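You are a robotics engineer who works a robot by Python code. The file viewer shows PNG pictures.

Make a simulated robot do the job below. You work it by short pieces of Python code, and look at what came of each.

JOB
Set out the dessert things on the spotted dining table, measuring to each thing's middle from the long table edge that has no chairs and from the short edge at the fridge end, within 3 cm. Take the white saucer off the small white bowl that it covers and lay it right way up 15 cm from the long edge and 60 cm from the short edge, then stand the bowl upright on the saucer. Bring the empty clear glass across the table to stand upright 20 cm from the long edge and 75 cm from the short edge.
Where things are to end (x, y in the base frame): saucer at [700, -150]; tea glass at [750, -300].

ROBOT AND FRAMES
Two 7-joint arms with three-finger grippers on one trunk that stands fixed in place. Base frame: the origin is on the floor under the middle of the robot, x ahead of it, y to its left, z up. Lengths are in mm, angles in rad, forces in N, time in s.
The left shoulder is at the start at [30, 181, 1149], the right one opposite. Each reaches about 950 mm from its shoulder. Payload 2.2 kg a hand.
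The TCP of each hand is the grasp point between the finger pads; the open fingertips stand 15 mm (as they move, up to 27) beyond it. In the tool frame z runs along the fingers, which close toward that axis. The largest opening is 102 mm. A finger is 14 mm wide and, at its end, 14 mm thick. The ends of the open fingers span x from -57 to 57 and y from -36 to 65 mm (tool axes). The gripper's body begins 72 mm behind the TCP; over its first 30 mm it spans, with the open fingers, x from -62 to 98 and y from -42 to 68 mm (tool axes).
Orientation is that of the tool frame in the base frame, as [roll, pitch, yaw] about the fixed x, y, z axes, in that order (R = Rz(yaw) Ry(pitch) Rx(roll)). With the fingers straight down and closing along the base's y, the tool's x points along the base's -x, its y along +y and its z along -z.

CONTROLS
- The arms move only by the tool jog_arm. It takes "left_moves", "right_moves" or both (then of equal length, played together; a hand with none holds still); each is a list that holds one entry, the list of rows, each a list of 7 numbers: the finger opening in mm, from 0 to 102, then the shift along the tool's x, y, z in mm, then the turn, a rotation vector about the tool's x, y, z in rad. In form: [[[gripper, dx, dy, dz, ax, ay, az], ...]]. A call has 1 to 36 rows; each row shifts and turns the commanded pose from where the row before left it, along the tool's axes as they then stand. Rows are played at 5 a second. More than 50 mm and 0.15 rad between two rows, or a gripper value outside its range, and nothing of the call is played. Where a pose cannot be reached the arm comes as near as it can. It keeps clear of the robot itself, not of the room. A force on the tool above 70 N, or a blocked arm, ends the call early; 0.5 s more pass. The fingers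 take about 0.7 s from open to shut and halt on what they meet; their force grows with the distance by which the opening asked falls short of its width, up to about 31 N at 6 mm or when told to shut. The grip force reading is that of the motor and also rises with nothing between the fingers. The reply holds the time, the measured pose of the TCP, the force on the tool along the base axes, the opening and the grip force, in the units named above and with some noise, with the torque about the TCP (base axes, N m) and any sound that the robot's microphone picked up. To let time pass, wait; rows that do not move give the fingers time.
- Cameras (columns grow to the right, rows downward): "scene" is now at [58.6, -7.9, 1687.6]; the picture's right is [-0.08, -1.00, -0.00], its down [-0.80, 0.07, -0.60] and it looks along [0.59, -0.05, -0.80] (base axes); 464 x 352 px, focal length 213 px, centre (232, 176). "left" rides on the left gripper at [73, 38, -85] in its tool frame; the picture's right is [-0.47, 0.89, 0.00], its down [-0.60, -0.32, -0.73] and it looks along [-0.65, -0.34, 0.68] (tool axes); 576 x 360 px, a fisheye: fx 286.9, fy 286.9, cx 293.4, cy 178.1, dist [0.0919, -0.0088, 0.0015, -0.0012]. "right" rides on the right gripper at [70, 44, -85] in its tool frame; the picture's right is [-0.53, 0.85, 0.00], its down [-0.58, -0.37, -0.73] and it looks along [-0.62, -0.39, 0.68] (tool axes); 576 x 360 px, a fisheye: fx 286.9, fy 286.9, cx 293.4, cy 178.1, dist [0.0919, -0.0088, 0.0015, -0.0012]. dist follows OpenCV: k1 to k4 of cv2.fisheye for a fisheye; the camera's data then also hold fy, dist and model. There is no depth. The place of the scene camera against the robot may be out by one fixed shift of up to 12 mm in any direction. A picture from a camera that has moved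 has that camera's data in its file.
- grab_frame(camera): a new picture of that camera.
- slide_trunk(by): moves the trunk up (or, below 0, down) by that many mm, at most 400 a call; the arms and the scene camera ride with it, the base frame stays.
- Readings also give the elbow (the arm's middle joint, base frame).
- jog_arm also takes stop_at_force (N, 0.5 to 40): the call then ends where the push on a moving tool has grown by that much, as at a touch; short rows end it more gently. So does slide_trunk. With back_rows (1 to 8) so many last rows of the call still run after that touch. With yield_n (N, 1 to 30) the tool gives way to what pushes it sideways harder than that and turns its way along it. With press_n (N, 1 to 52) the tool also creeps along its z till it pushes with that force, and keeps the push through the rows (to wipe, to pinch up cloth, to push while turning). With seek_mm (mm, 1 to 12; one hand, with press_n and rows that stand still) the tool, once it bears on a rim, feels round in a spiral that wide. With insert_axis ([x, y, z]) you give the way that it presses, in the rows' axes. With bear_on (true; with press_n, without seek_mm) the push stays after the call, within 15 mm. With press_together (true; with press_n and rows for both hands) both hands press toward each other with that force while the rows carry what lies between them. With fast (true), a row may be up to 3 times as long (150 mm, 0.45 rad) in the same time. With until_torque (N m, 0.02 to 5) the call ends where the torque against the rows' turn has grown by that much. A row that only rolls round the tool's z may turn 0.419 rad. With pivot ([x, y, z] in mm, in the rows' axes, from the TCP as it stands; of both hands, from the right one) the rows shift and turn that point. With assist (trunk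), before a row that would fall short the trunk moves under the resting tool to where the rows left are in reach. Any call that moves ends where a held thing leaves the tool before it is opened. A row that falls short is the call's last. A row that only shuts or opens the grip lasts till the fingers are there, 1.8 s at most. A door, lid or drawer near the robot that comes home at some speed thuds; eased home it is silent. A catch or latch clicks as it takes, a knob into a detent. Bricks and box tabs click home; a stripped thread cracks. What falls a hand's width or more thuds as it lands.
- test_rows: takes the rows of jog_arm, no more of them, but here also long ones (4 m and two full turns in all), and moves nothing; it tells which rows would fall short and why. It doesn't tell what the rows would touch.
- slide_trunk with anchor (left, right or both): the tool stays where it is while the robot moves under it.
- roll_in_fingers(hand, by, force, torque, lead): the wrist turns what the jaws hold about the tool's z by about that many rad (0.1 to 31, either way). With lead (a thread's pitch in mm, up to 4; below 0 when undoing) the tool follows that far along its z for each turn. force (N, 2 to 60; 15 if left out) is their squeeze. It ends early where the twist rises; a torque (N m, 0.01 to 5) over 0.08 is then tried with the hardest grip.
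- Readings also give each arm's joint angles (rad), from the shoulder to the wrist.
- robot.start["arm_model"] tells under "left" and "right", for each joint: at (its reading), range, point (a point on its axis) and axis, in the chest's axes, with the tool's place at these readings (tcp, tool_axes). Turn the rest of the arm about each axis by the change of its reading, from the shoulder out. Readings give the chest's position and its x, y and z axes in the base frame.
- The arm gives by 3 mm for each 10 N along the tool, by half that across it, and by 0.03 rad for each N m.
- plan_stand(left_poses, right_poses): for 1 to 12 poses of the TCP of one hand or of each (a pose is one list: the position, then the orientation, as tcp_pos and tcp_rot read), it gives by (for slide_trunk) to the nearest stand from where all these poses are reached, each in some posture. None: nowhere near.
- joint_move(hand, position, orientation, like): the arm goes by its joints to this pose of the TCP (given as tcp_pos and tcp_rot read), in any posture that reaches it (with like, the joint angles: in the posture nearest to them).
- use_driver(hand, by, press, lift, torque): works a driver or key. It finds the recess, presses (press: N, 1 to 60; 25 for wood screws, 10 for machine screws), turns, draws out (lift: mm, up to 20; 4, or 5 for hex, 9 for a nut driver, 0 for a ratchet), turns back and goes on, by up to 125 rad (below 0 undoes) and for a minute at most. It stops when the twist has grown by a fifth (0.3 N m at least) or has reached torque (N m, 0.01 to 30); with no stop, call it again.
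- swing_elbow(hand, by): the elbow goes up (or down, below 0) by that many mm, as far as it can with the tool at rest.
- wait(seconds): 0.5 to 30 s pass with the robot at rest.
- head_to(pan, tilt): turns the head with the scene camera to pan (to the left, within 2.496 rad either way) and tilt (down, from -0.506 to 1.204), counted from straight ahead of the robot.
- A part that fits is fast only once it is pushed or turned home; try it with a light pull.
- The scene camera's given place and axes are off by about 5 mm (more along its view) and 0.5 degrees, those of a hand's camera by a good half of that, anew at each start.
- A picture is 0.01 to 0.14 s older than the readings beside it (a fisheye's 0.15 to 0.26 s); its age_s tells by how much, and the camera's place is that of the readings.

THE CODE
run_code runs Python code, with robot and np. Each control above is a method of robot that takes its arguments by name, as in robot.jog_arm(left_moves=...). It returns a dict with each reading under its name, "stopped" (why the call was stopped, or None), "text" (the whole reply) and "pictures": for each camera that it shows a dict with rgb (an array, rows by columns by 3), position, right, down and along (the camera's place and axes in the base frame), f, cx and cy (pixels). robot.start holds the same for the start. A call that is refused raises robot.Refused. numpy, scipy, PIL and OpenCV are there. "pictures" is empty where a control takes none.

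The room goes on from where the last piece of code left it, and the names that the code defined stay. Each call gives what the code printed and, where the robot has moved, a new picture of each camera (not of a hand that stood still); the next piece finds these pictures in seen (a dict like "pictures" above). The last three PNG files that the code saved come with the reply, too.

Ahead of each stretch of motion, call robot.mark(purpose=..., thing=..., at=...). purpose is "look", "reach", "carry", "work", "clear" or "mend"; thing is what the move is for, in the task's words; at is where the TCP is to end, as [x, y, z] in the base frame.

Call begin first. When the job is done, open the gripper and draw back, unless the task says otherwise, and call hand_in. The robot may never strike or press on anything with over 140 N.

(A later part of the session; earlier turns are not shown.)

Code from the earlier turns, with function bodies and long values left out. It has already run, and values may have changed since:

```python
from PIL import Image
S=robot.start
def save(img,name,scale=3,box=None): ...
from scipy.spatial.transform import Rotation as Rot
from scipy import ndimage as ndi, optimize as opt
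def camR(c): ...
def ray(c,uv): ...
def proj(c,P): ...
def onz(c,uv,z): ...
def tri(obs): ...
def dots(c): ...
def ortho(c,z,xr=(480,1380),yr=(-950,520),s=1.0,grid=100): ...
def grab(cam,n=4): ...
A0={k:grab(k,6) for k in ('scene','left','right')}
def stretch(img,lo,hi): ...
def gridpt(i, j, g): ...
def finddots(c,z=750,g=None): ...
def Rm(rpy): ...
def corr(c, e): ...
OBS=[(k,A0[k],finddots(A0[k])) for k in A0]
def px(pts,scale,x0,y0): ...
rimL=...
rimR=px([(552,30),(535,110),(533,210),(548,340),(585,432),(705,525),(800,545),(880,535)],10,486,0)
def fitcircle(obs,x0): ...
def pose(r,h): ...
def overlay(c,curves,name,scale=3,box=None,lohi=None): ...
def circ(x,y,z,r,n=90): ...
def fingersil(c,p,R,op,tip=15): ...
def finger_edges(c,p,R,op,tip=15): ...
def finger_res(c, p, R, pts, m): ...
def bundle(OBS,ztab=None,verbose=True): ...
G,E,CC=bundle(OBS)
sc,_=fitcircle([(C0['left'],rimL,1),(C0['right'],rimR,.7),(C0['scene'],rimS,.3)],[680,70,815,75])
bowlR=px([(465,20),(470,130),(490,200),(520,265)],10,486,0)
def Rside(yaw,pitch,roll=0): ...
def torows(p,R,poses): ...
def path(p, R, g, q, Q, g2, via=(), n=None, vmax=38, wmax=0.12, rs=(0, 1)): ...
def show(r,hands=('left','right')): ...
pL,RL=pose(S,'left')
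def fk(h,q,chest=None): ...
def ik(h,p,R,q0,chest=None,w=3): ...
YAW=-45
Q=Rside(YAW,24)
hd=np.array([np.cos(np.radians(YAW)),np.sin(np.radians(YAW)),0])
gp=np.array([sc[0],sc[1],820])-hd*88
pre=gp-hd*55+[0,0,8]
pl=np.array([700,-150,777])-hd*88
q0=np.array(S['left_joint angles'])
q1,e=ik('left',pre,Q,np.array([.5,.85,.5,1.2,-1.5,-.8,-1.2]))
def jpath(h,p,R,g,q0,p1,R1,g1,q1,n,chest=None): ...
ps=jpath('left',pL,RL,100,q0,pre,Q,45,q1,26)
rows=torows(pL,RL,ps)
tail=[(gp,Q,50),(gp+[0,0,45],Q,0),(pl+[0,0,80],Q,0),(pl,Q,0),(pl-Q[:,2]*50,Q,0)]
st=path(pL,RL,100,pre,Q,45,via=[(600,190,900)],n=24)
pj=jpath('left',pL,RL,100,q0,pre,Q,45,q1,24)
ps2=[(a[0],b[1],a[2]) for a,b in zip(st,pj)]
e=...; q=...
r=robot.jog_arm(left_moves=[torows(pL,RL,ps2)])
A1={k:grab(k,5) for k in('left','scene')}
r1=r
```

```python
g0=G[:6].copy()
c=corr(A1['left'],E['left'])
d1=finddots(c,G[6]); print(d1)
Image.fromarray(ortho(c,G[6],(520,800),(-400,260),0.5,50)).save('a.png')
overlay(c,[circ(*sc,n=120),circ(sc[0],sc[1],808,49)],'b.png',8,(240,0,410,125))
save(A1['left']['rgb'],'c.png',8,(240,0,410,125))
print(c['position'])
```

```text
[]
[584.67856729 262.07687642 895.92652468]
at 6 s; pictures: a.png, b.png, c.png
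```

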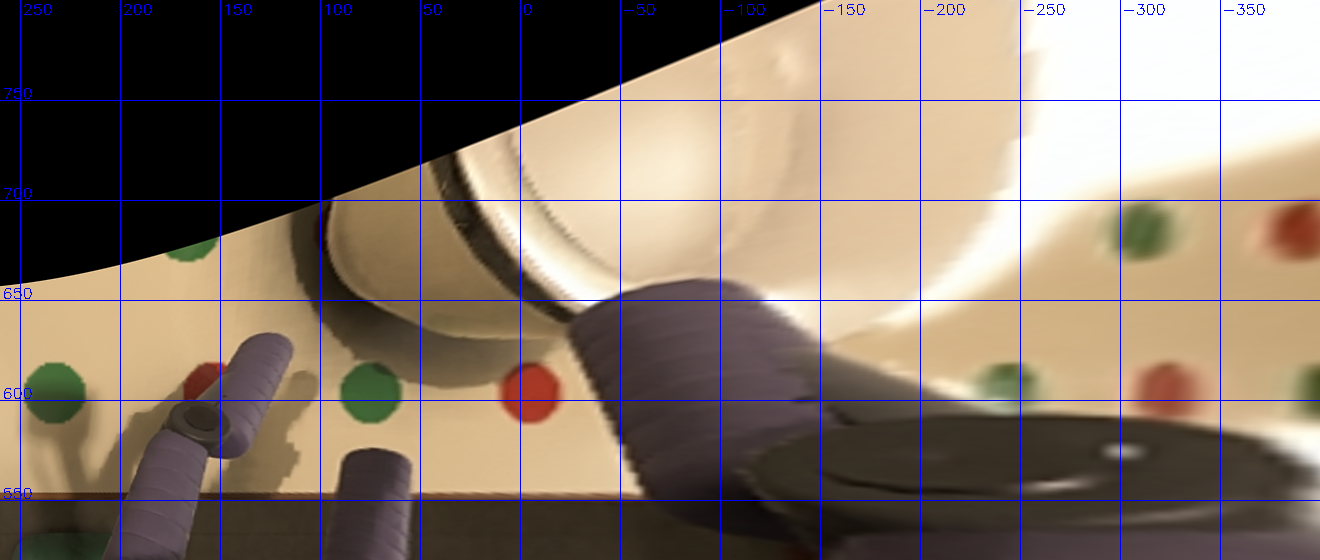

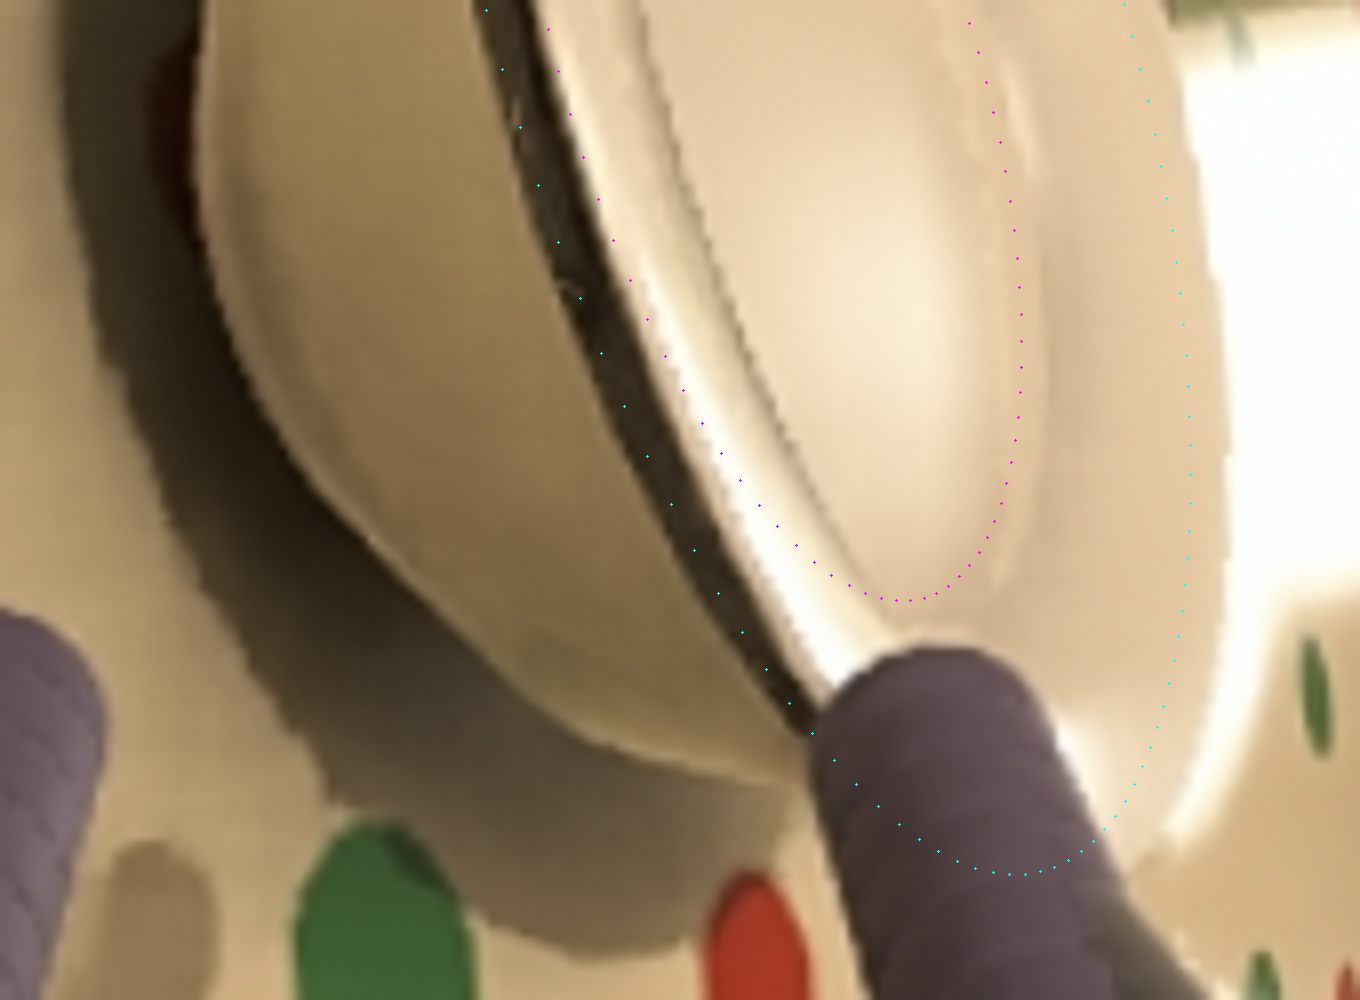

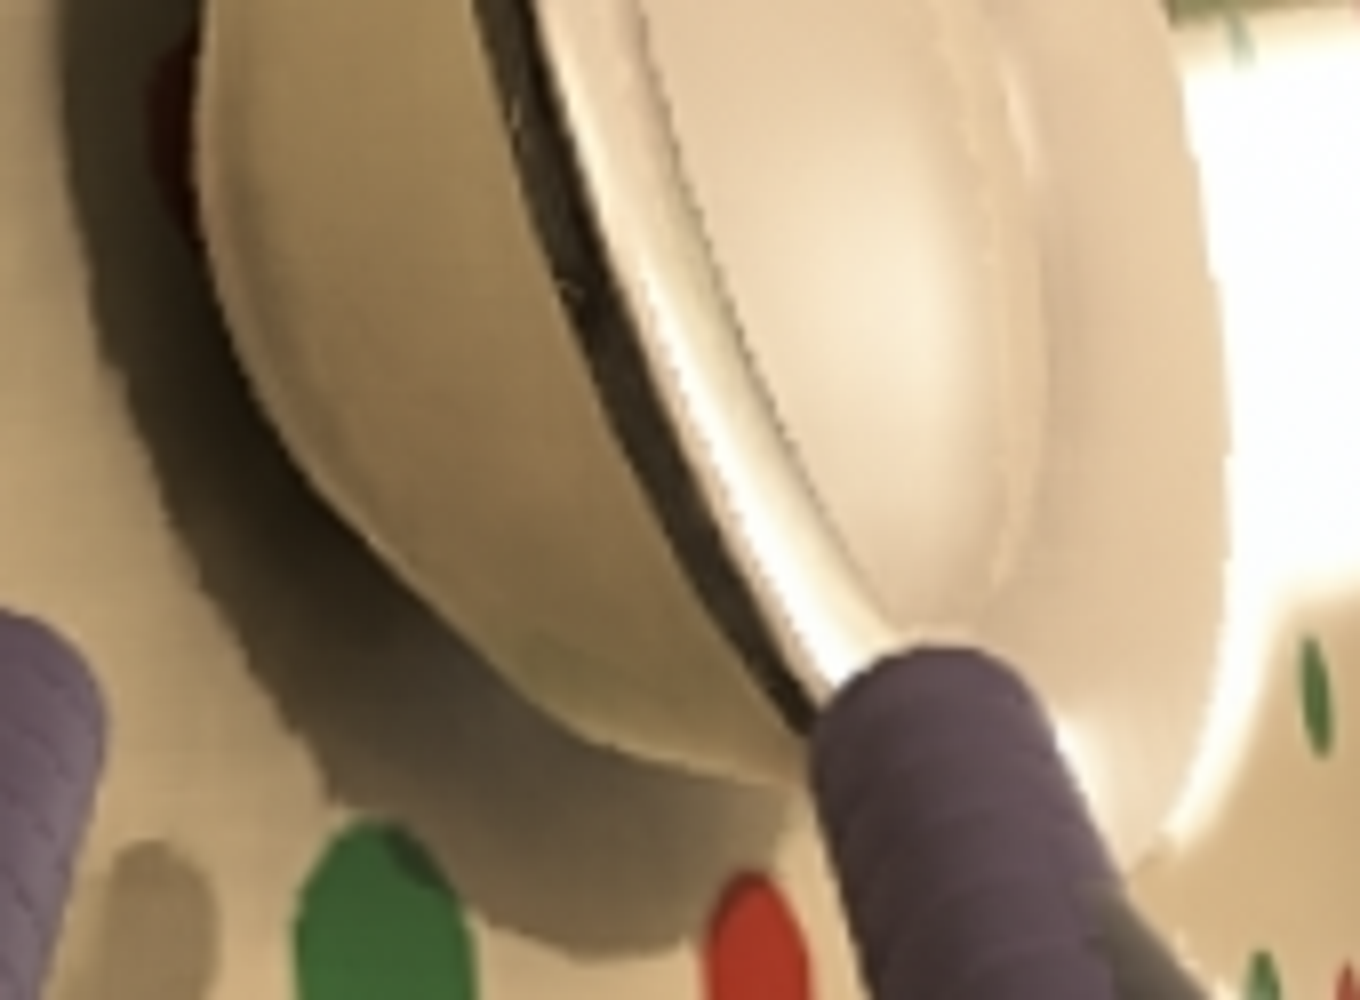

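```python
def dot_at(c,z,x,y,red):
    im=ortho(c,z,(x-24,x+23.9),(y-24,y+23.9),0.5,0).astype(float)
    f=(im[...,0]-im[...,1])/(im[...,0]+im[...,1]+1)
    bg=np.median(f[np.hypot(*(np.mgrid[:96,:96]-48))>42]); m=np.abs(f-f[44:52,44:52].mean())<np.abs(f-bg)*1.6
    lab,n=ndi.label(m); r,cc=np.nonzero(lab==lab[48,48])
    P=[x+23.9-r.mean()/2,y+23.9-cc.mean()/2,z]; print(np.round(P,1),len(r)/4); return proj(c,P)[0]
d1=np.array([(0,3,*dot_at(c,G[6],603.5,232.5,0)),(0,1,*dot_at(c,G[6],603.5,74.5,0)),(0,0,*dot_at(c,G[6],603.5,-5,1)),(0,-4,*dot_at(c,G[6],603.5,-324,1)),(1,-4,*dot_at(c,G[6],684,-311,0))])
OBS=OBS[:3]+[('left',A1['left'],d1),('scene',A1['scene'],finddots(corr(A1['scene'],E['scene']),G[6]))]
G,E,CC=bundle(OBS); C0=dict(zip(A0,CC)); C1={'left':CC[3],'scene':CC[4]}
print(proj(CC[3],np.c_[gridpt(d1[:,0],d1[:,1],G),np.full(len(d1),G[6])])-d1[:,2:])
rim1=px([(532,5),(580,170),(640,345),(700,490),(770,620),(815,695),(1165,10),(1195,150),(1220,300),(1230,450),(1224,620),(1200,760),(1168,830)],8,240,0)
print(fitcircle([(C0['left'],rimL,1),(C0['right'],rimR[3:],.5),(C1['left'],rim1,.6)],[680,70,815,75]))
def fitcircle3(obs,x0,wt=0):
    def res(x):
        n=np.array([-x[4],-x[5],1]); out=[]
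        for c,uv,w in obs:
            d=ray(c,uv); p=np.array(c['position']); X=p+d*(((x[:3]-p)@n)/(d@n))[:,None]
            out.append((np.linalg.norm(X-x[:3],axis=1)-x[3])*w)
        return np.concatenate(out+[x[4:]*wt])
    s=opt.least_squares(res,[*x0,0,0]); return np.round(s.x,3),np.round(s.fun,1)
print(fitcircle3([(C0['left'],rimL,1),(C0['right'],rimR[3:],.5),(C1['left'],rim1,.6)],[680,70,815,75]))
sc,_=fitcircle([(C0['left'],rimL,1),(C0['right'],rimR[3:],.5),(C1['left'],rim1,.6)],[680,70,815,75])
low1=px([(472,5),(520,180),(590,380),(660,520),(730,640),(790,720)],8,240,0)
bowl1=px([(207,10),(195,130),(205,250),(245,380),(310,485),(400,570),(500,675),(580,738),(680,770),(790,785)],8,240,0)
inn1=px([(640,20),(700,220),(770,400),(850,560)],8,240,0); far1=px([(935,20),(1000,250),(1010,400),(985,560)],8,240,0); far2=px([(990,20),(1040,250),(1048,400),(1020,560)],8,240,0)
for nm,pts,zs in(('low',low1,range(814,824,2)),('bowl',bowl1,range(755,815,4)),('inn',inn1,range(808,824,2)),('far',far1,range(804,824,2)),('far2',far2,range(804,824,2))):
    print(nm)
    for z in zs: print(z,np.round(np.linalg.norm(onz(C1['left'],pts,z)[:,:2]-sc[:2],axis=1),1), np.round(np.linalg.norm(onz(C0['right'],bowlR,z)[:,:2]-sc[:2],axis=1),1) if nm=='bowl' else '')
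```

```text
[603.8 232.9 755.6] 724.75
[603.6  74.9 755.6] 692.0
[603.7  -5.  755.6] 701.0
[ 604.1 -323.1  755.6] 644.0
[ 684.6 -310.7  755.6] 507.5
grid [603.634   3.958  78.843  77.407  12.693  -0.    759.321] sd [0.45 0.58 0.14 0.12 0.12 0.   0.82] rms 0.7005632411225872 finger [57.586  0.038 15.485  2.672  6.969]
scene [ 0.2731  1.9302 -9.4519  0.0004 -0.0039 -0.0084] [1.6 1.5 2.1]
left [-0.1357  3.2179  1.6511 -0.0035 -0.0034 -0.0027] [0.3 0.5 1.1]
right [-3.7284 -0.9405 -3.2607  0.002   0.0046  0.0042] [0.3 0.6 1.2]
[[ 0.03975719  0.0538686 ]
 [ 0.03955799 -0.19414649]
 [-0.26293478 -0.04863472]
 [ 0.07253348  0.21045404]
 [-0.02648787 -0.0325418 ]]
(array([679.59977778,  69.76062573, 823.32823425,  75.64618353]), array([ 0.1,  0.2, -0.4, -0.5, -0.5, -0. , -0.3, -1.2, -0.4,  0.4, -0.2, -0.6, -0.1,  0. , -1.7, -0.7,  0.9,  1.1,  0.2,  0.3,  0.4,  1. ,  0.8,
        0.9,  0.9,  0.5,  0.4,  1.4,  0.5,  0.6,  0.1, -0.1,  0.4,  0.1]))
(array([679.793,  69.652, 823.005,  75.398,   0.002,  -0.008]), array([ 0.4,  0.5, -0. , -0.3, -0.3,  0.1, -0.1, -0.9,  0. ,  0.7,  0.1, -0.5, -0.2, -0.1, -1.8, -0.6,  1. ,  1.1,  0.2,  0.3,  0.4,  0.2,  0. ,
        0.1,  0.2, -0.1, -0. ,  0.7, -0.2,  0.1, -0.2, -0.1,  0.6,  0.4,  0. , -0. ]))
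low
814 [68.6 68.3 68.6 68.  68.1 68.1] 
816 [72.1 71.9 72.1 71.3 71.  70.6] 
818 [75.5 75.4 75.6 74.6 74.  73.2] 
820 [79.  79.  79.1 78.  77.1 75.9] 
822 [82.4 82.6 82.6 81.4 80.2 78.8] 
bowl
755 [33.3 28.7 27.5 28.  29.1 32.5 45.5 58.1 75.  99.3] [37.3 44.2 50.4 58.4]
759 [35.  32.6 32.6 33.2 33.3 34.5 44.8 55.8 70.7 93.1] [40.  45.6 50.8 57.7]
763 [37.6 37.  37.7 38.4 37.9 37.3 45.  54.1 66.8 87.2] [42.9 47.2 51.4 57.3]
767 [40.9 41.6 43.  43.7 42.6 40.8 46.1 53.2 63.6 81.7] [45.8 49.  52.3 57.2]
771 [44.6 46.4 48.2 48.9 47.6 44.7 47.9 53.  61.  76.6] [48.9 51.1 53.4 57.3]
775 [48.8 51.4 53.5 54.2 52.6 49.  50.4 53.7 59.2 72.1] [52.  53.3 54.8 57.7]
779 [53.3 56.4 58.8 59.5 57.7 53.5 53.5 55.2 58.2 68.2] [55.1 55.7 56.4 58.4]
783 [58.  61.6 64.1 64.8 62.9 58.3 57.1 57.4 58.1 65. ] [58.4 58.2 58.2 59.3]
787 [62.9 66.8 69.4 70.1 68.1 63.3 61.1 60.3 58.9 62.8] [61.6 60.9 60.2 60.5]
791 [68.  72.  74.7 75.4 73.3 68.4 65.5 63.6 60.5 61.5] [64.9 63.6 62.4 61.8]
795 [73.1 77.3 80.  80.7 78.6 73.6 70.1 67.5 63.  61.3] [68.3 66.5 64.7 63.5]
799 [78.4 82.6 85.3 86.  83.9 78.8 75.  71.8 66.1 62.1] [71.6 69.4 67.1 65.3]
803 [83.7 88.  90.6 91.3 89.2 84.2 80.  76.4 69.8 63.9] [75.  72.4 69.7 67.2]
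807 [89.1 93.4 96.  96.6 94.5 89.5 85.2 81.2 74.1 66.6] [78.4 75.4 72.4 69.4]
811 [ 94.5  98.7 101.3 101.9  99.9  95.   90.5  86.3  78.8  70.2] [81.8 78.6 75.2 71.7]
inn
808 [32.6 30.6 34.3 42.6] 
810 [36.4 34.8 37.5 44.2] 
812 [40.2 38.9 41.  46.1] 
814 [44.1 43.  44.5 48.4] 
816 [48.1 47.2 48.2 51. ] 
818 [52.1 51.3 51.9 53.9] 
820 [56.1 55.5 55.8 56.9] 
822 [60.1 59.6 59.7 60.1] 
far
804 [52.9 55.7 55.  53.3] 
806 [47.2 50.2 50.3 50.4] 
808 [41.5 44.7 45.8 47.8] 
810 [35.9 39.3 41.6 45.8] 
812 [30.2 34.  37.7 44.2] 
814 [24.6 28.9 34.3 43.3] 
816 [19.2 24.2 31.6 42.9] 
818 [14.  19.9 29.7 43.2] 
820 [ 9.4 16.7 28.8 44.2] 
822 [ 6.9 15.  28.9 45.7] 
far2
804 [71.8 69.9 66.9 60.8] 
806 [65.7 63.9 61.7 57.1] 
808 [59.5 58.1 56.6 53.8] 
810 [53.4 52.2 51.6 50.8] 
812 [47.2 46.5 46.9 48.2] 
814 [41.1 40.8 42.5 46.1] 
816 [35.  35.2 38.5 44.6] 
818 [28.9 29.9 35.  43.7] 
820 [22.9 25.  32.2 43.5] 
822 [17.  20.6 30.3 44. ]
at 6 s; pictures: none, as the robot has not moved
```

```python
p,R=pose(r1,'left')
fe=finger_edges(C1['left'],p,R,44.4,25); print(np.bincount(fe[:,0].astype(int)))
s=opt.least_squares(lambda m:np.r_[finger_res(C1['left'],p,R,fe,m),(m[3]-2.7),(m[4]-7)*3],[29,0.03,25,2.7,7],loss='soft_l1',f_scale=.3); print(s.x,np.std(s.fun))
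def inplane(c,p,R,uv,ang,off):
    d=ray(c,uv)@R; o=(np.array(c['position'])-p)@R; a=np.radians(ang)
    er=np.array([np.cos(a),np.sin(a),0]); n=np.array([-er[1],er[0],0]); n*=np.sign(n@o)
    X=o+d*((off-o@n)/(d@n))[:,None]; return np.round(np.c_[X@er,X[:,2]],1)
for off in (8,10):
    print('knuckle',inplane(C1['left'],p,R,px([(506,352)],2.5,0,0),-30,off),inplane(C1['left'],p,R,px([(985,368)],2.5,0,0),90,off))
    print('knuckle open',inplane(C0['left'],pL,RL,px([(235,325)],2.5,0,0),-30,off),inplane(C0['left'],pL,RL,px([(1253,358)],2.5,0,0),90,off))
print('knuckle outline',inplane(C1['left'],p,R,px([(450,345),(490,315),(555,365),(520,403)],2.5,0,0),-30,7))
print('base outline',inplane(C1['left'],p,R,px([(385,810),(440,770),(500,785),(538,818)],2.5,0,0),-30,7))
print('link',inplane(C1['left'],p,R,px([(410,440),(362,750),(525,450),(510,750),(440,385)],2.5,0,0),-30,0))
```

```text
[14 12 18]
[28.84823704  0.06781858 24.80538963  2.64153547  6.86748876] 0.40537975628750594
knuckle [[ 36.  -23.5]] [[ 37.  -24.3]]
knuckle open [[ 65.5 -34.5]] [[ 65.1 -33.9]]
knuckle [[ 36.2 -25.7]] [[ 37.  -26.3]]
knuckle open [[ 64.7 -36.2]] [[ 64.1 -35.5]]
knuckle outline [[ 42.2 -25.1]
 [ 39.3 -17.6]
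 [ 29.9 -21.2]
 [ 32.6 -29.2]]
base outline [[ 34.8 -73.8]
 [ 31.4 -69.7]
 [ 26.4 -69.8]
 [ 22.8 -71.8]]
link [[ 42.3 -34.2]
 [ 37.2 -67.9]
 [ 29.4 -29.4]
 [ 24.3 -64.4]
 [ 41.5 -24.8]]
at 6 s; pictures: none, as the robot has not moved
```

```python
Qg=Rside(YAW,11); gp=np.array([679.7,69.7,821.2])-hd*89
def go(h,ps,r0=None,**kw):
    global r
    p,R=pose(r0 or r,h); rows=torows(p,R,ps)
    r=robot.jog_arm(**{h+'_moves':[rows]},**kw); show(r,(h,)); return r
def test(h,ps):
    p,R=pose(r,h); print(robot.test_rows(**{h+'_moves':[torows(p,R,ps)]})['text'])
p,R=pose(r,'left')
ps=path(p,R,44.4,gp-hd*17+[0,0,1],Qg,30,vmax=12,wmax=.06)
Qp=Rside(-15,18); hp=np.array([np.cos(np.radians(-15)),np.sin(np.radians(-15)),0]); pl=np.array([700,-150,780])-hp*89
rt=robot.test_rows(left_moves=[torows(p,R,ps+[(gp,Qg,0),(gp+[0,0,45],Qg,0),(pl+[0,0,80],Qp,0),(pl,Qp,0),(pl-hp*30,Qp,0)])]); print(rt['text'])
if 'every row' in rt['text']:
    go('left',ps); r2=r
    A2=grab('left',5); c=corr(A2,E['left'])
    overlay(c,[circ(679.7,69.7,823.2,75.5,160),circ(679.7,69.7,818,75.3,160)],'a.png',6,(190,0,420,170))
    save(A2['rgb'],'b.png',6,(190,0,420,170))
```

```text
every row is in reach
t 7.4 stopped None
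left [602.8 143.1 822.7] z [ 0.692 -0.697 -0.19 ] y [ 0.134 -0.135  0.982] F [0.3, 0.5, 0.0] T [0.01, -0.01, 0.0] op 29.2 gf 0.1 
  q [0.469, 0.517, 1.47, 0.599, -1.478, -1.005, -1.227] elbow [250.8, 305.1, 1159.7]
at 7 s; pictures: scene, left, a.png, b.png
```

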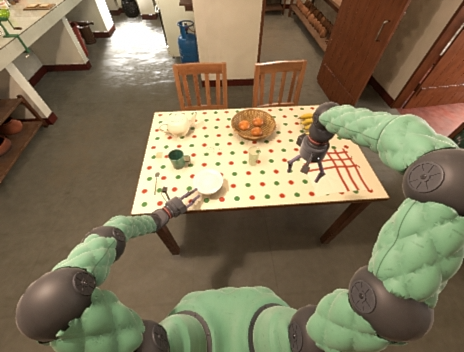

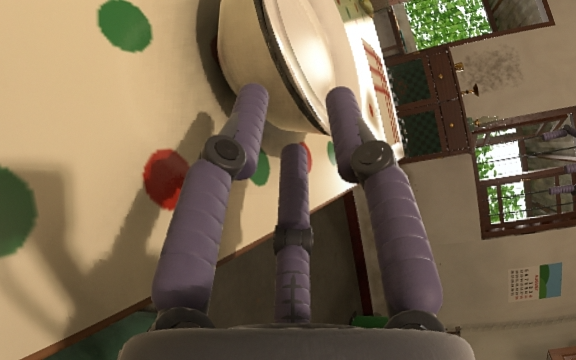

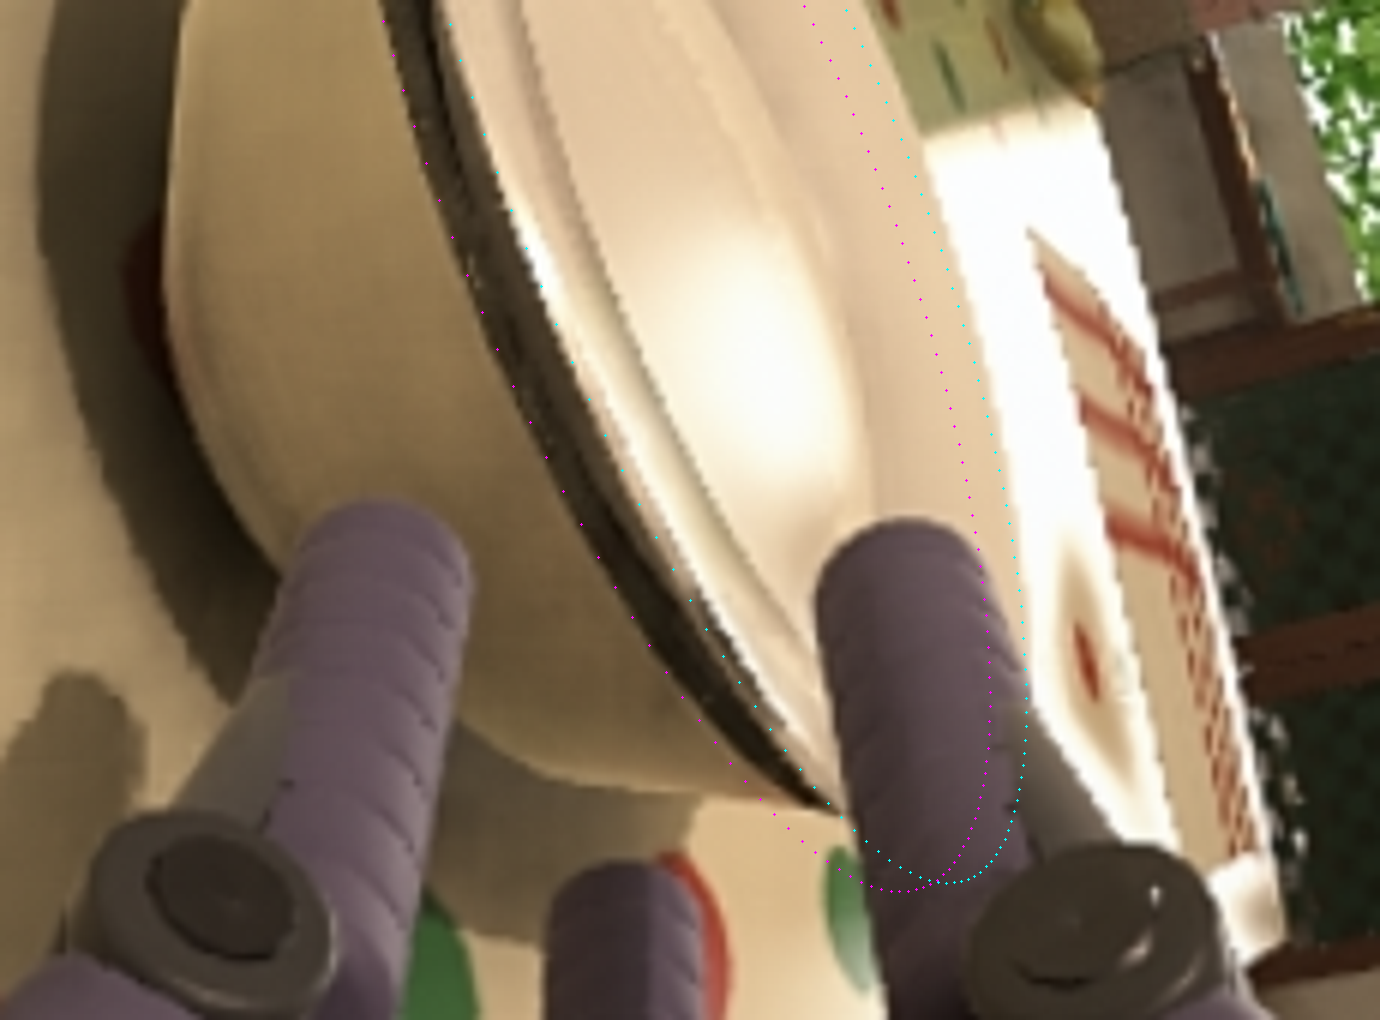

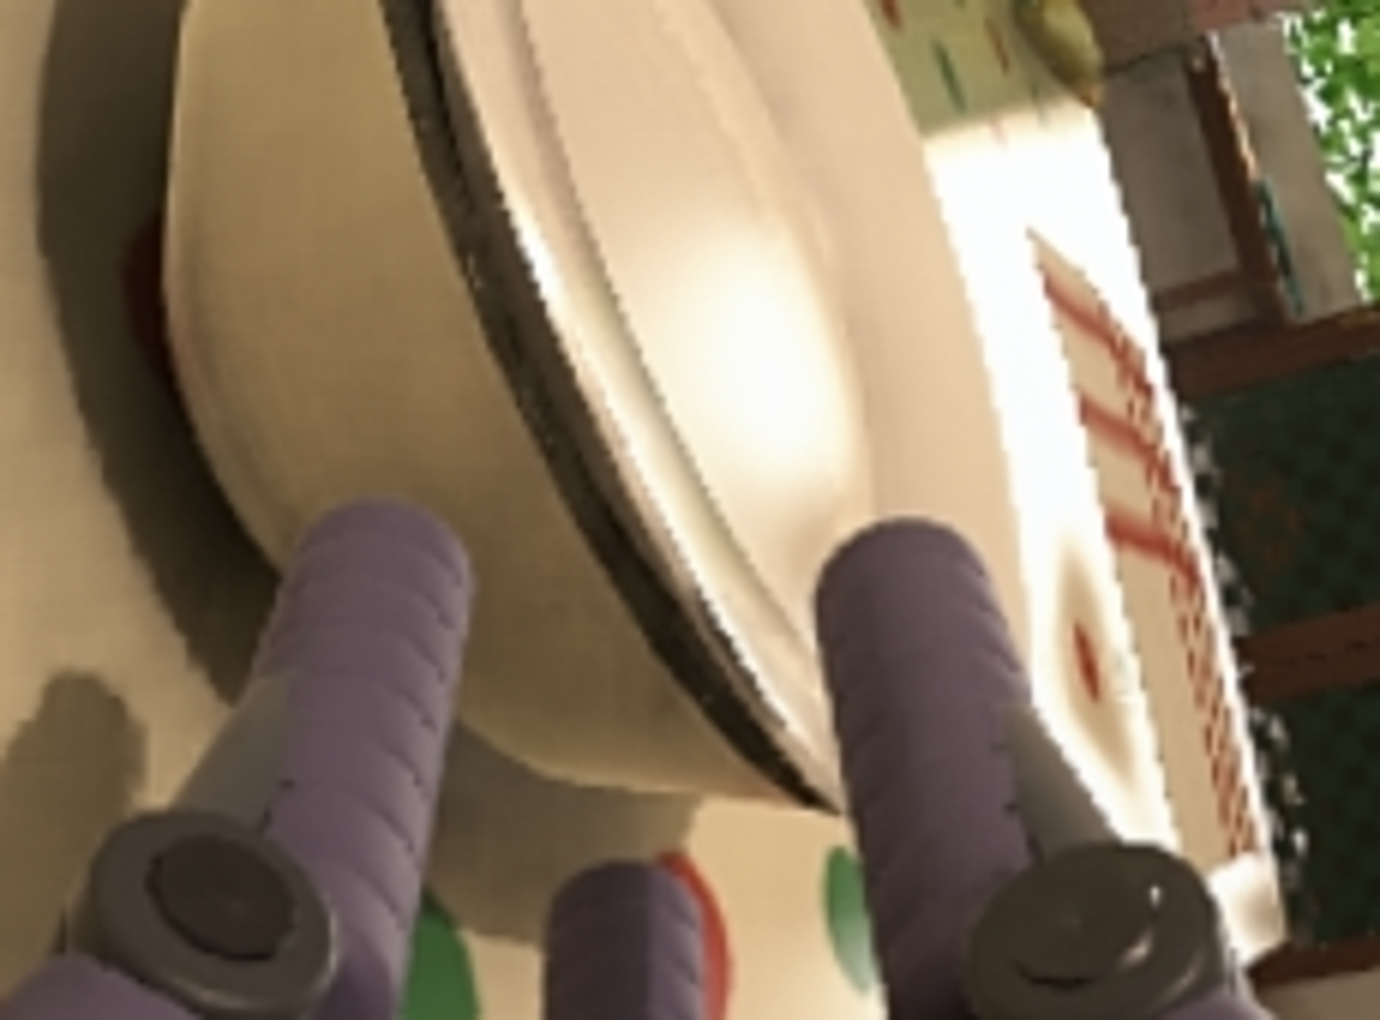

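```python
c2=corr(A2,E['left']); ctr=np.array([679.7,69.7])
top2=px([(440,5),(490,170),(550,330),(630,490),(720,660),(800,770),(860,10),(925,160),(975,340),(1010,520),(1026,650)],6,190,0)
low2=px([(380,5),(430,170),(495,350),(570,510),(660,660),(740,755),(810,802)],6,190,0)
inn2=px([(520,5),(565,180),(630,370),(700,520),(760,610),(815,675)],6,190,0)
farb=px([(710,10),(790,170),(850,330),(878,470)],6,190,0)
bowl2=px([(182,10),(163,250),(195,430),(275,570),(470,730),(540,772),(620,790),(720,797),(790,803)],6,190,0)
for nm,pts,zs in(('top',top2,(821,822,823,824)),('low',low2,range(816,823,1)),('inn',inn2,range(814,826,2)),('farb',farb,range(808,818,2)),('bowl',bowl2,range(760,820,4))):
    print(nm)
    for z in zs: print(z,np.round(np.linalg.norm(onz(c2,pts,z)[:,:2]-ctr,axis=1),1))
```

```text
top
821 [ 71.5  71.5  71.8  70.7  71.8  72.   97.7 100.9  92.9  86.4  84.4]
822 [73.6 73.8 74.2 73.1 73.9 73.6 92.3 95.3 87.6 81.8 80.7]
823 [75.8 76.2 76.5 75.4 75.9 75.3 86.9 89.7 82.3 77.4 77.1]
824 [78.  78.5 78.9 77.7 78.  77.  81.5 84.  77.  73.  73.6]
low
816 [71.4 70.8 71.4 71.6 71.3 70.1 67.9]
817 [73.3 72.9 73.6 73.7 73.1 71.6 69. ]
818 [75.2 75.  75.7 75.8 75.1 73.2 70.2]
819 [77.2 77.2 77.9 77.9 77.  74.9 71.5]
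820 [79.1 79.3 80.1 80.  78.9 76.6 72.8]
821 [81.1 81.4 82.2 82.1 80.9 78.4 74.2]
822 [83.1 83.5 84.4 84.2 82.9 80.2 75.8]
inn
814 [42.7 40.  42.  45.2 47.3 50.6]
816 [46.3 45.  47.1 49.4 50.4 52.3]
818 [50.2 50.  52.2 53.9 54.  54.6]
820 [54.5 55.1 57.3 58.5 57.9 57.5]
822 [59.  60.3 62.4 63.2 62.  60.8]
824 [63.6 65.4 67.6 68.  66.4 64.5]
farb
808 [65.3 66.2 67.8 64.4]
810 [58.2 58.2 60.  57.7]
812 [51.3 50.3 52.2 51.2]
814 [44.7 42.4 44.6 45.1]
816 [38.5 34.5 37.  39.6]
bowl
760 [ 55.2  33.4  31.5  31.4  44.1  56.3  73.7 105.1 135. ]
764 [ 53.1  37.1  37.2  36.7  43.6  53.6  68.6  97.4 125.6]
768 [ 51.9  41.4  43.   42.1  44.2  51.9  64.2  90.  116.4]
772 [ 51.8  46.1  48.7  47.7  45.9  51.2  60.6  83.1 107.5]
776 [52.7 51.1 54.5 53.3 48.5 51.6 57.9 76.7 98.9]
780 [54.6 56.4 60.3 59.  52.  53.  56.4 71.1 90.9]
784 [57.3 61.9 66.1 64.7 56.1 55.5 56.  66.4 83.4]
788 [60.9 67.4 71.8 70.5 60.7 58.8 56.9 62.9 76.7]
792 [65.  73.1 77.6 76.3 65.7 62.8 59.  60.7 71.1]
796 [69.7 78.9 83.4 82.1 71.1 67.4 62.1 59.9 66.7]
800 [74.8 84.7 89.2 87.9 76.7 72.5 66.1 60.7 63.8]
804 [80.3 90.6 95.  93.7 82.5 78.  70.8 63.  62.6]
808 [ 86.1  96.5 100.8  99.6  88.5  83.8  76.2  66.6  63.3]
812 [ 92.  102.4 106.6 105.4  94.6  89.8  82.1  71.3  65.8]
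816 [ 98.2 108.4 112.4 111.3 100.8  96.1  88.3  76.9  69.8]
at 7 s; pictures: none, as the robot has not moved
```

```python
p,R=pose(r,'left')
gp=np.array([679.7,69.7,821.5])-hd*88.3
go('left',path(p,R,29,gp,Qg,22,n=6),stop_at_force=1.5)
p,R=pose(r,'left'); print('dist',np.linalg.norm(p[:2]-ctr))
A3=grab('left',3); c=corr(A3,E['left'])
overlay(c,[circ(679.7,69.7,823.2,75.5,160),circ(679.7,69.7,818,75.3,160)],'a.png',6,(190,0,420,170))
```

```text
t 9.6 stopped None
left [619.  132.8 821.6] z [ 0.697 -0.691 -0.191] y [ 0.139 -0.132  0.982] F [-0.6, 0.3, -0.5] T [0.01, 0.01, -0.02] op 19.4 gf 0.0 
  q [0.436, 0.562, 1.443, 0.572, -1.447, -0.983, -1.218] elbow [258.8, 299.1, 1151.9]
dist 87.55626762259803
at 10 s; pictures: scene, left, a.png
```

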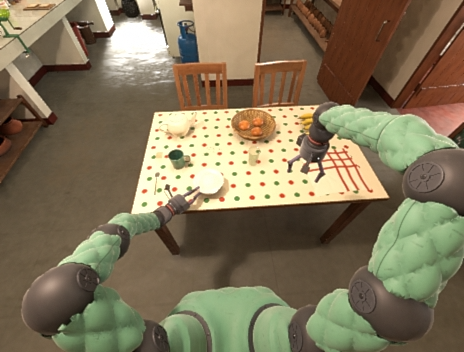

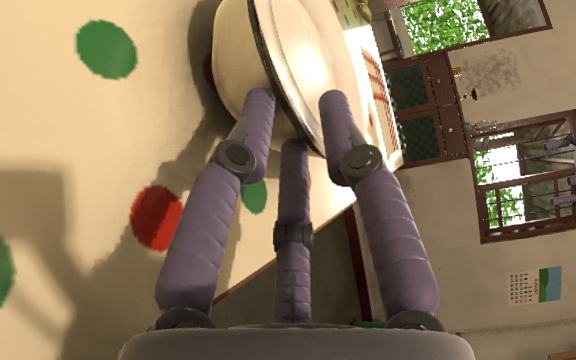

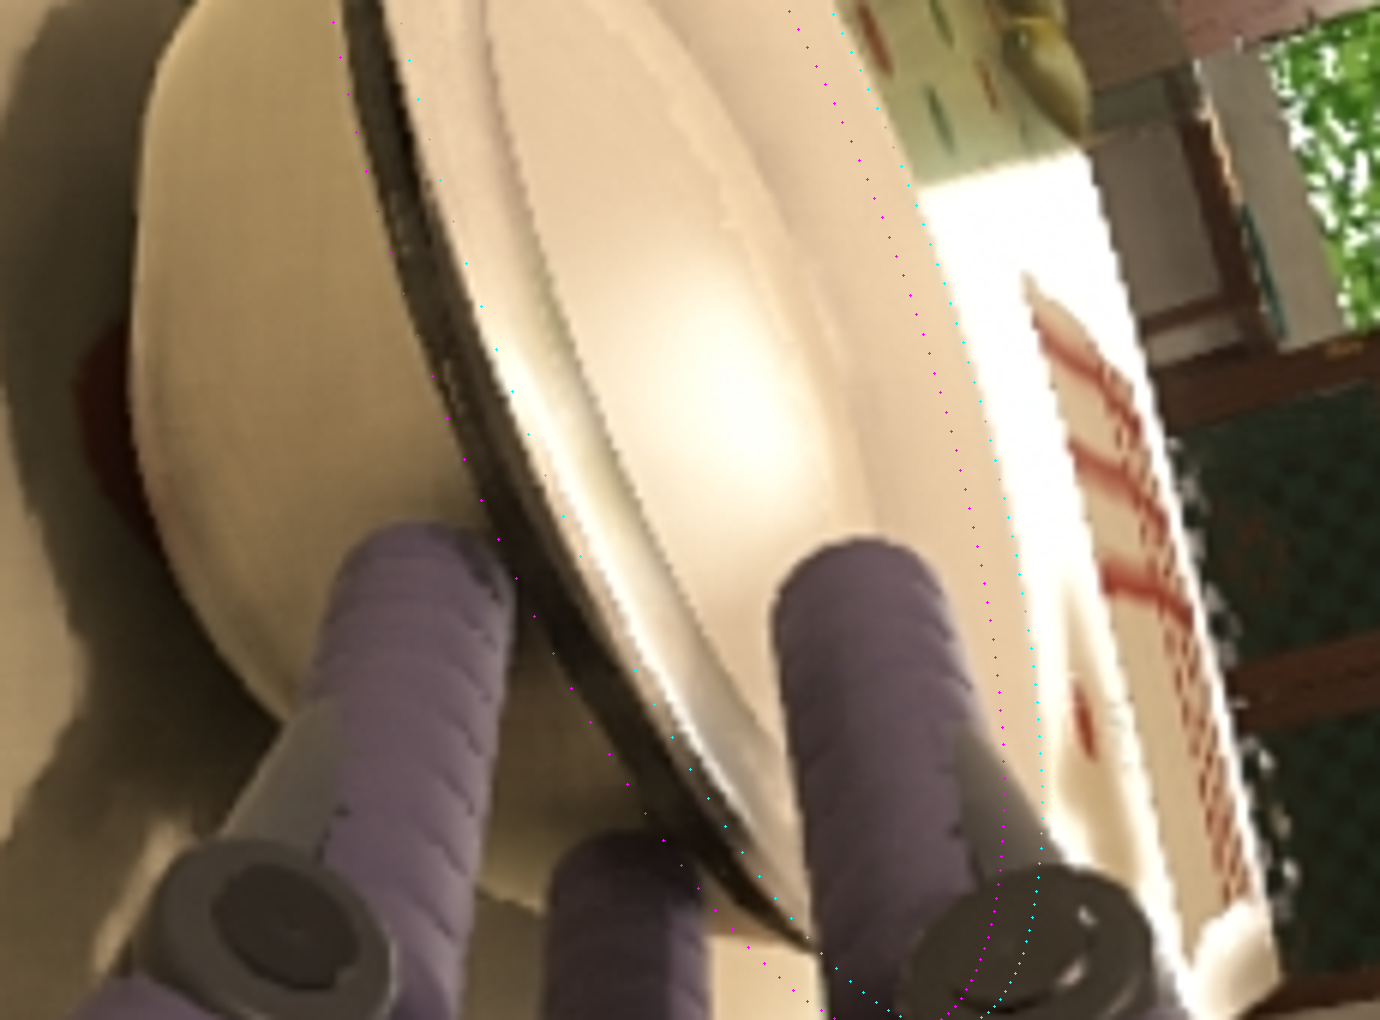

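```python
c3=corr(A3,E['left'])
top3=px([(382,5),(425,170),(485,350),(560,530),(650,710),(740,850),(805,930)],6,190,0)
low3=px([(335,5),(370,170),(430,360),(490,510),(575,670),(660,800),(740,895)],6,190,0)
bowl3=px([(192,5),(155,70),(138,200),(131,380),(160,540),(215,655),(275,718)],6,190,0)
def fixr(c,pts,z,rad,x0=ctr):
    W=onz(c,pts,z); s=opt.least_squares(lambda x:np.linalg.norm(W[:,:2]-x,axis=1)-rad,x0); return np.round(s.x,1),np.round(s.fun,1)
print(fixr(c2,top2[:6],822.7,75.3),fixr(c3,top3,822.7,75.3))
print(fixr(c2,low2[:5],818,75.3),fixr(c3,low3[:5],818,75.3))
print(fixr(C1['left'],bowl1[:5],763,37.5),fixr(c2,bowl2[1:4],763,36),fixr(c3,bowl3[3:],763,36))
fe=np.array([(0,*px([q],6,190,0)[0]) for q in[(776,600),(800,560),(860,538),(915,558),(945,600),(965,680),(780,680),(792,780)]]+[(1,*px([q],6,190,0)[0]) for q in[(310,680),(330,595),(360,545),(420,520),(480,540),(512,590),(505,700),(490,780)]]+[(2,*px([q],6,190,0)[0]) for q in[(545,980),(548,900),(570,850),(625,830),(708,980),(705,935)]])
s=opt.least_squares(lambda m:np.r_[finger_res(c3,p,R,fe,m),(m[3]-2.7),(m[4]-7)*3],[17,0.03,25,2.7,7]); print(s.x,np.std(s.fun))
```

```text
(array([680.2,  69.9]), array([-0.3,  0.1,  0.6, -0.5,  0.3, -0.2])) (array([681.5,  71.1]), array([-0. , -0.1,  0. ,  0. ,  0.2, -0. , -0.1]))
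(array([679.5,  69.7]), array([-0.1, -0.3,  0.4,  0.4, -0.4])) (array([681.4,  69.3]), array([-0.3,  0. ,  0.3,  0.4, -0.5]))
(array([678.9,  69.8]), array([ 0.3, -0.6,  0. ,  0.5, -0.2])) (array([680.4,  69.6]), array([-0. ,  0.1, -0.1])) (array([679.1,  70.4]), array([-0.3,  0.2,  0.6, -0.6]))
[18.29602698  0.04747943 24.75055591  2.682641    6.79536317] 0.7336752568061848
at 10 s; pictures: none, as the robot has not moved
```

```python
r=robot.jog_arm(left_moves=[[[13,0,0,0,0,0,0],[0,0,0,0,0,0,0],[0,0,0,0,0,0,0]]]); show(r,('left',))
A4=grab('left',3); r4=r; c=corr(A4,E['left'])
overlay(c,[circ(681,70,823.2,75.5,160),circ(681,70,818,75.3,160)],'a.png',6,(190,0,420,170))
```

```text
t 10.8 stopped None
left [619.  133.  821.1] z [ 0.699 -0.69  -0.19 ] y [ 0.135 -0.133  0.982] F [-0.4, 0.6, 0.1] T [0.07, 0.07, -0.03] op 4.4 gf 31.2 
  q [0.438, 0.564, 1.443, 0.569, -1.445, -0.984, -1.223] elbow [261.1, 298.8, 1156.2]
at 11 s; pictures: scene, left, a.png
```

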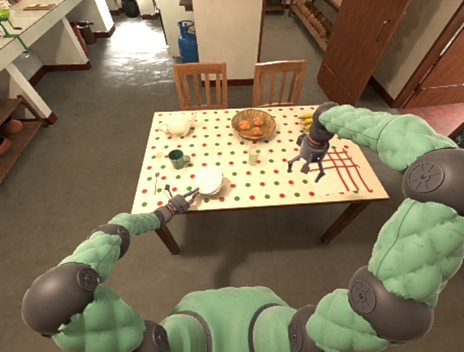

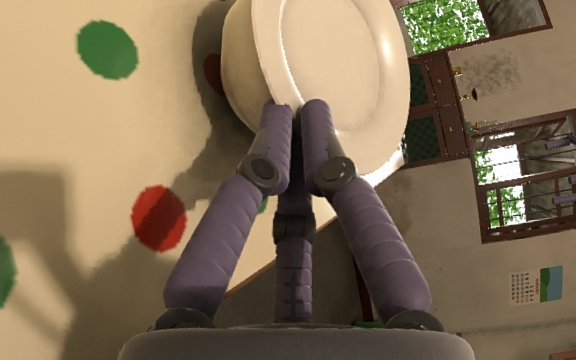

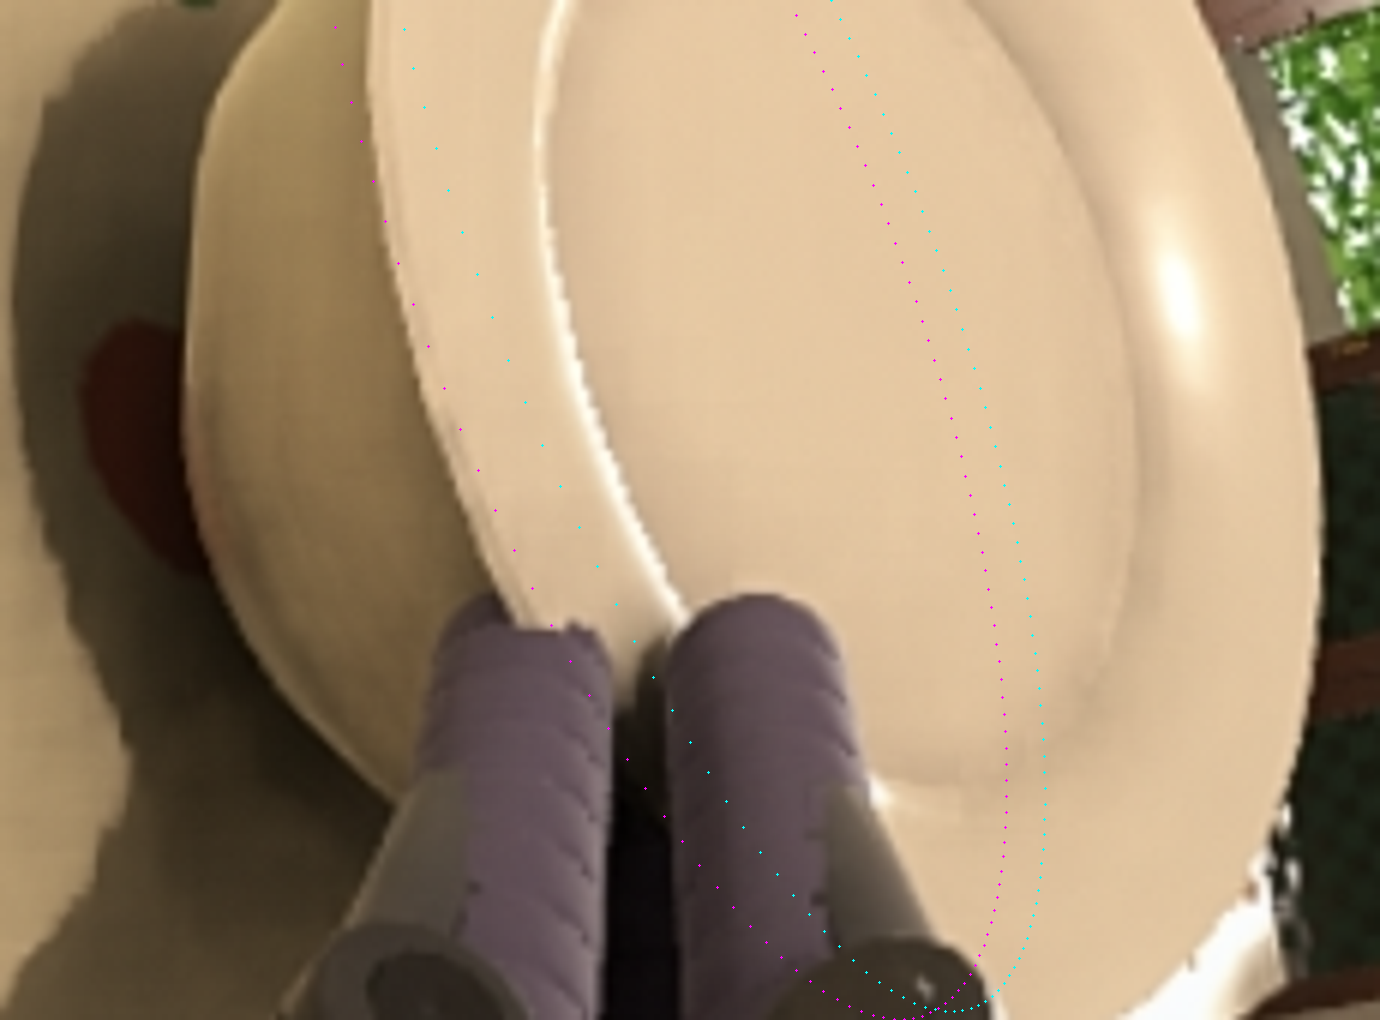

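```python
c4=corr(A4,E['left'])
rim4=px([(372,5),(370,130),(392,280),(430,420),(480,540),(515,615),(1198,5),(1265,170),(1308,340),(1323,510),(1312,690),(1270,840),(1210,945),(1145,1012)],6,190,0)
def fitdisc(obs,x0,rad=75.5):
    def res(x):
        n=np.array([-x[3],-x[4],1]); out=[]
        for c,uv,w in obs:
            d=ray(c,uv); p=np.array(c['position']); X=p+d*(((x[:3]-p)@n)/(d@n))[:,None]
            out.append((np.linalg.norm(X-x[:3],axis=1)-rad)*w)
        return np.concatenate(out)
    s=opt.least_squares(res,x0); n=np.array([-s.x[3],-s.x[4],1]); n/=np.linalg.norm(n)
    print('centre',np.round(s.x[:3],1),'normal',np.round(n,3),'tilt',np.round(np.degrees(np.arccos(n[2])),1),'res',np.round(s.fun,1)); return s.x[:3],n
cs,ns=fitdisc([(c4,rim4,1)],[680,70,845,.25,-.25])
p,R=pose(r,'left'); print('in tool',R.T@(cs-p),R.T@ns)
u=R[:,2]-ns*(ns@R[:,2]); u/=np.linalg.norm(u); print('near edge',R.T@(cs-75.5*u-p))
bowl4=px([(183,430),(205,560),(260,670),(320,740)],6,190,0); print(fixr(c4,bowl4,763,36))
B={k:grab(k,4) for k in('scene','right','left')}
save(stretch(B['scene']['rgb'],100,255),'a.png',12,(160,145,260,215))
save(B['right']['rgb'],'b.png',10,(486,0,576,70))
save(B['left']['rgb'],'c.png',5,(170,0,440,230))
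```

```text
centre [674.5  69.  842.2] normal [-0.145  0.343  0.928] tilt 21.9 res [-0.2  0.2  0.2  0.2 -0.2 -0.3 -0.1 -0.   0.4 -0.3  0.  -0.1 -0.1  0.3]
in tool [-6.57326235 36.74069336 78.89480984] [ 0.14194701  0.84579581 -0.51427668]
near edge [-12.99973908  -1.55167372  14.14417262]
(array([676.6,  63.3]), array([-0.5,  0.6,  0.3, -0.5]))
at 11 s; pictures: a.png, b.png, c.png
```

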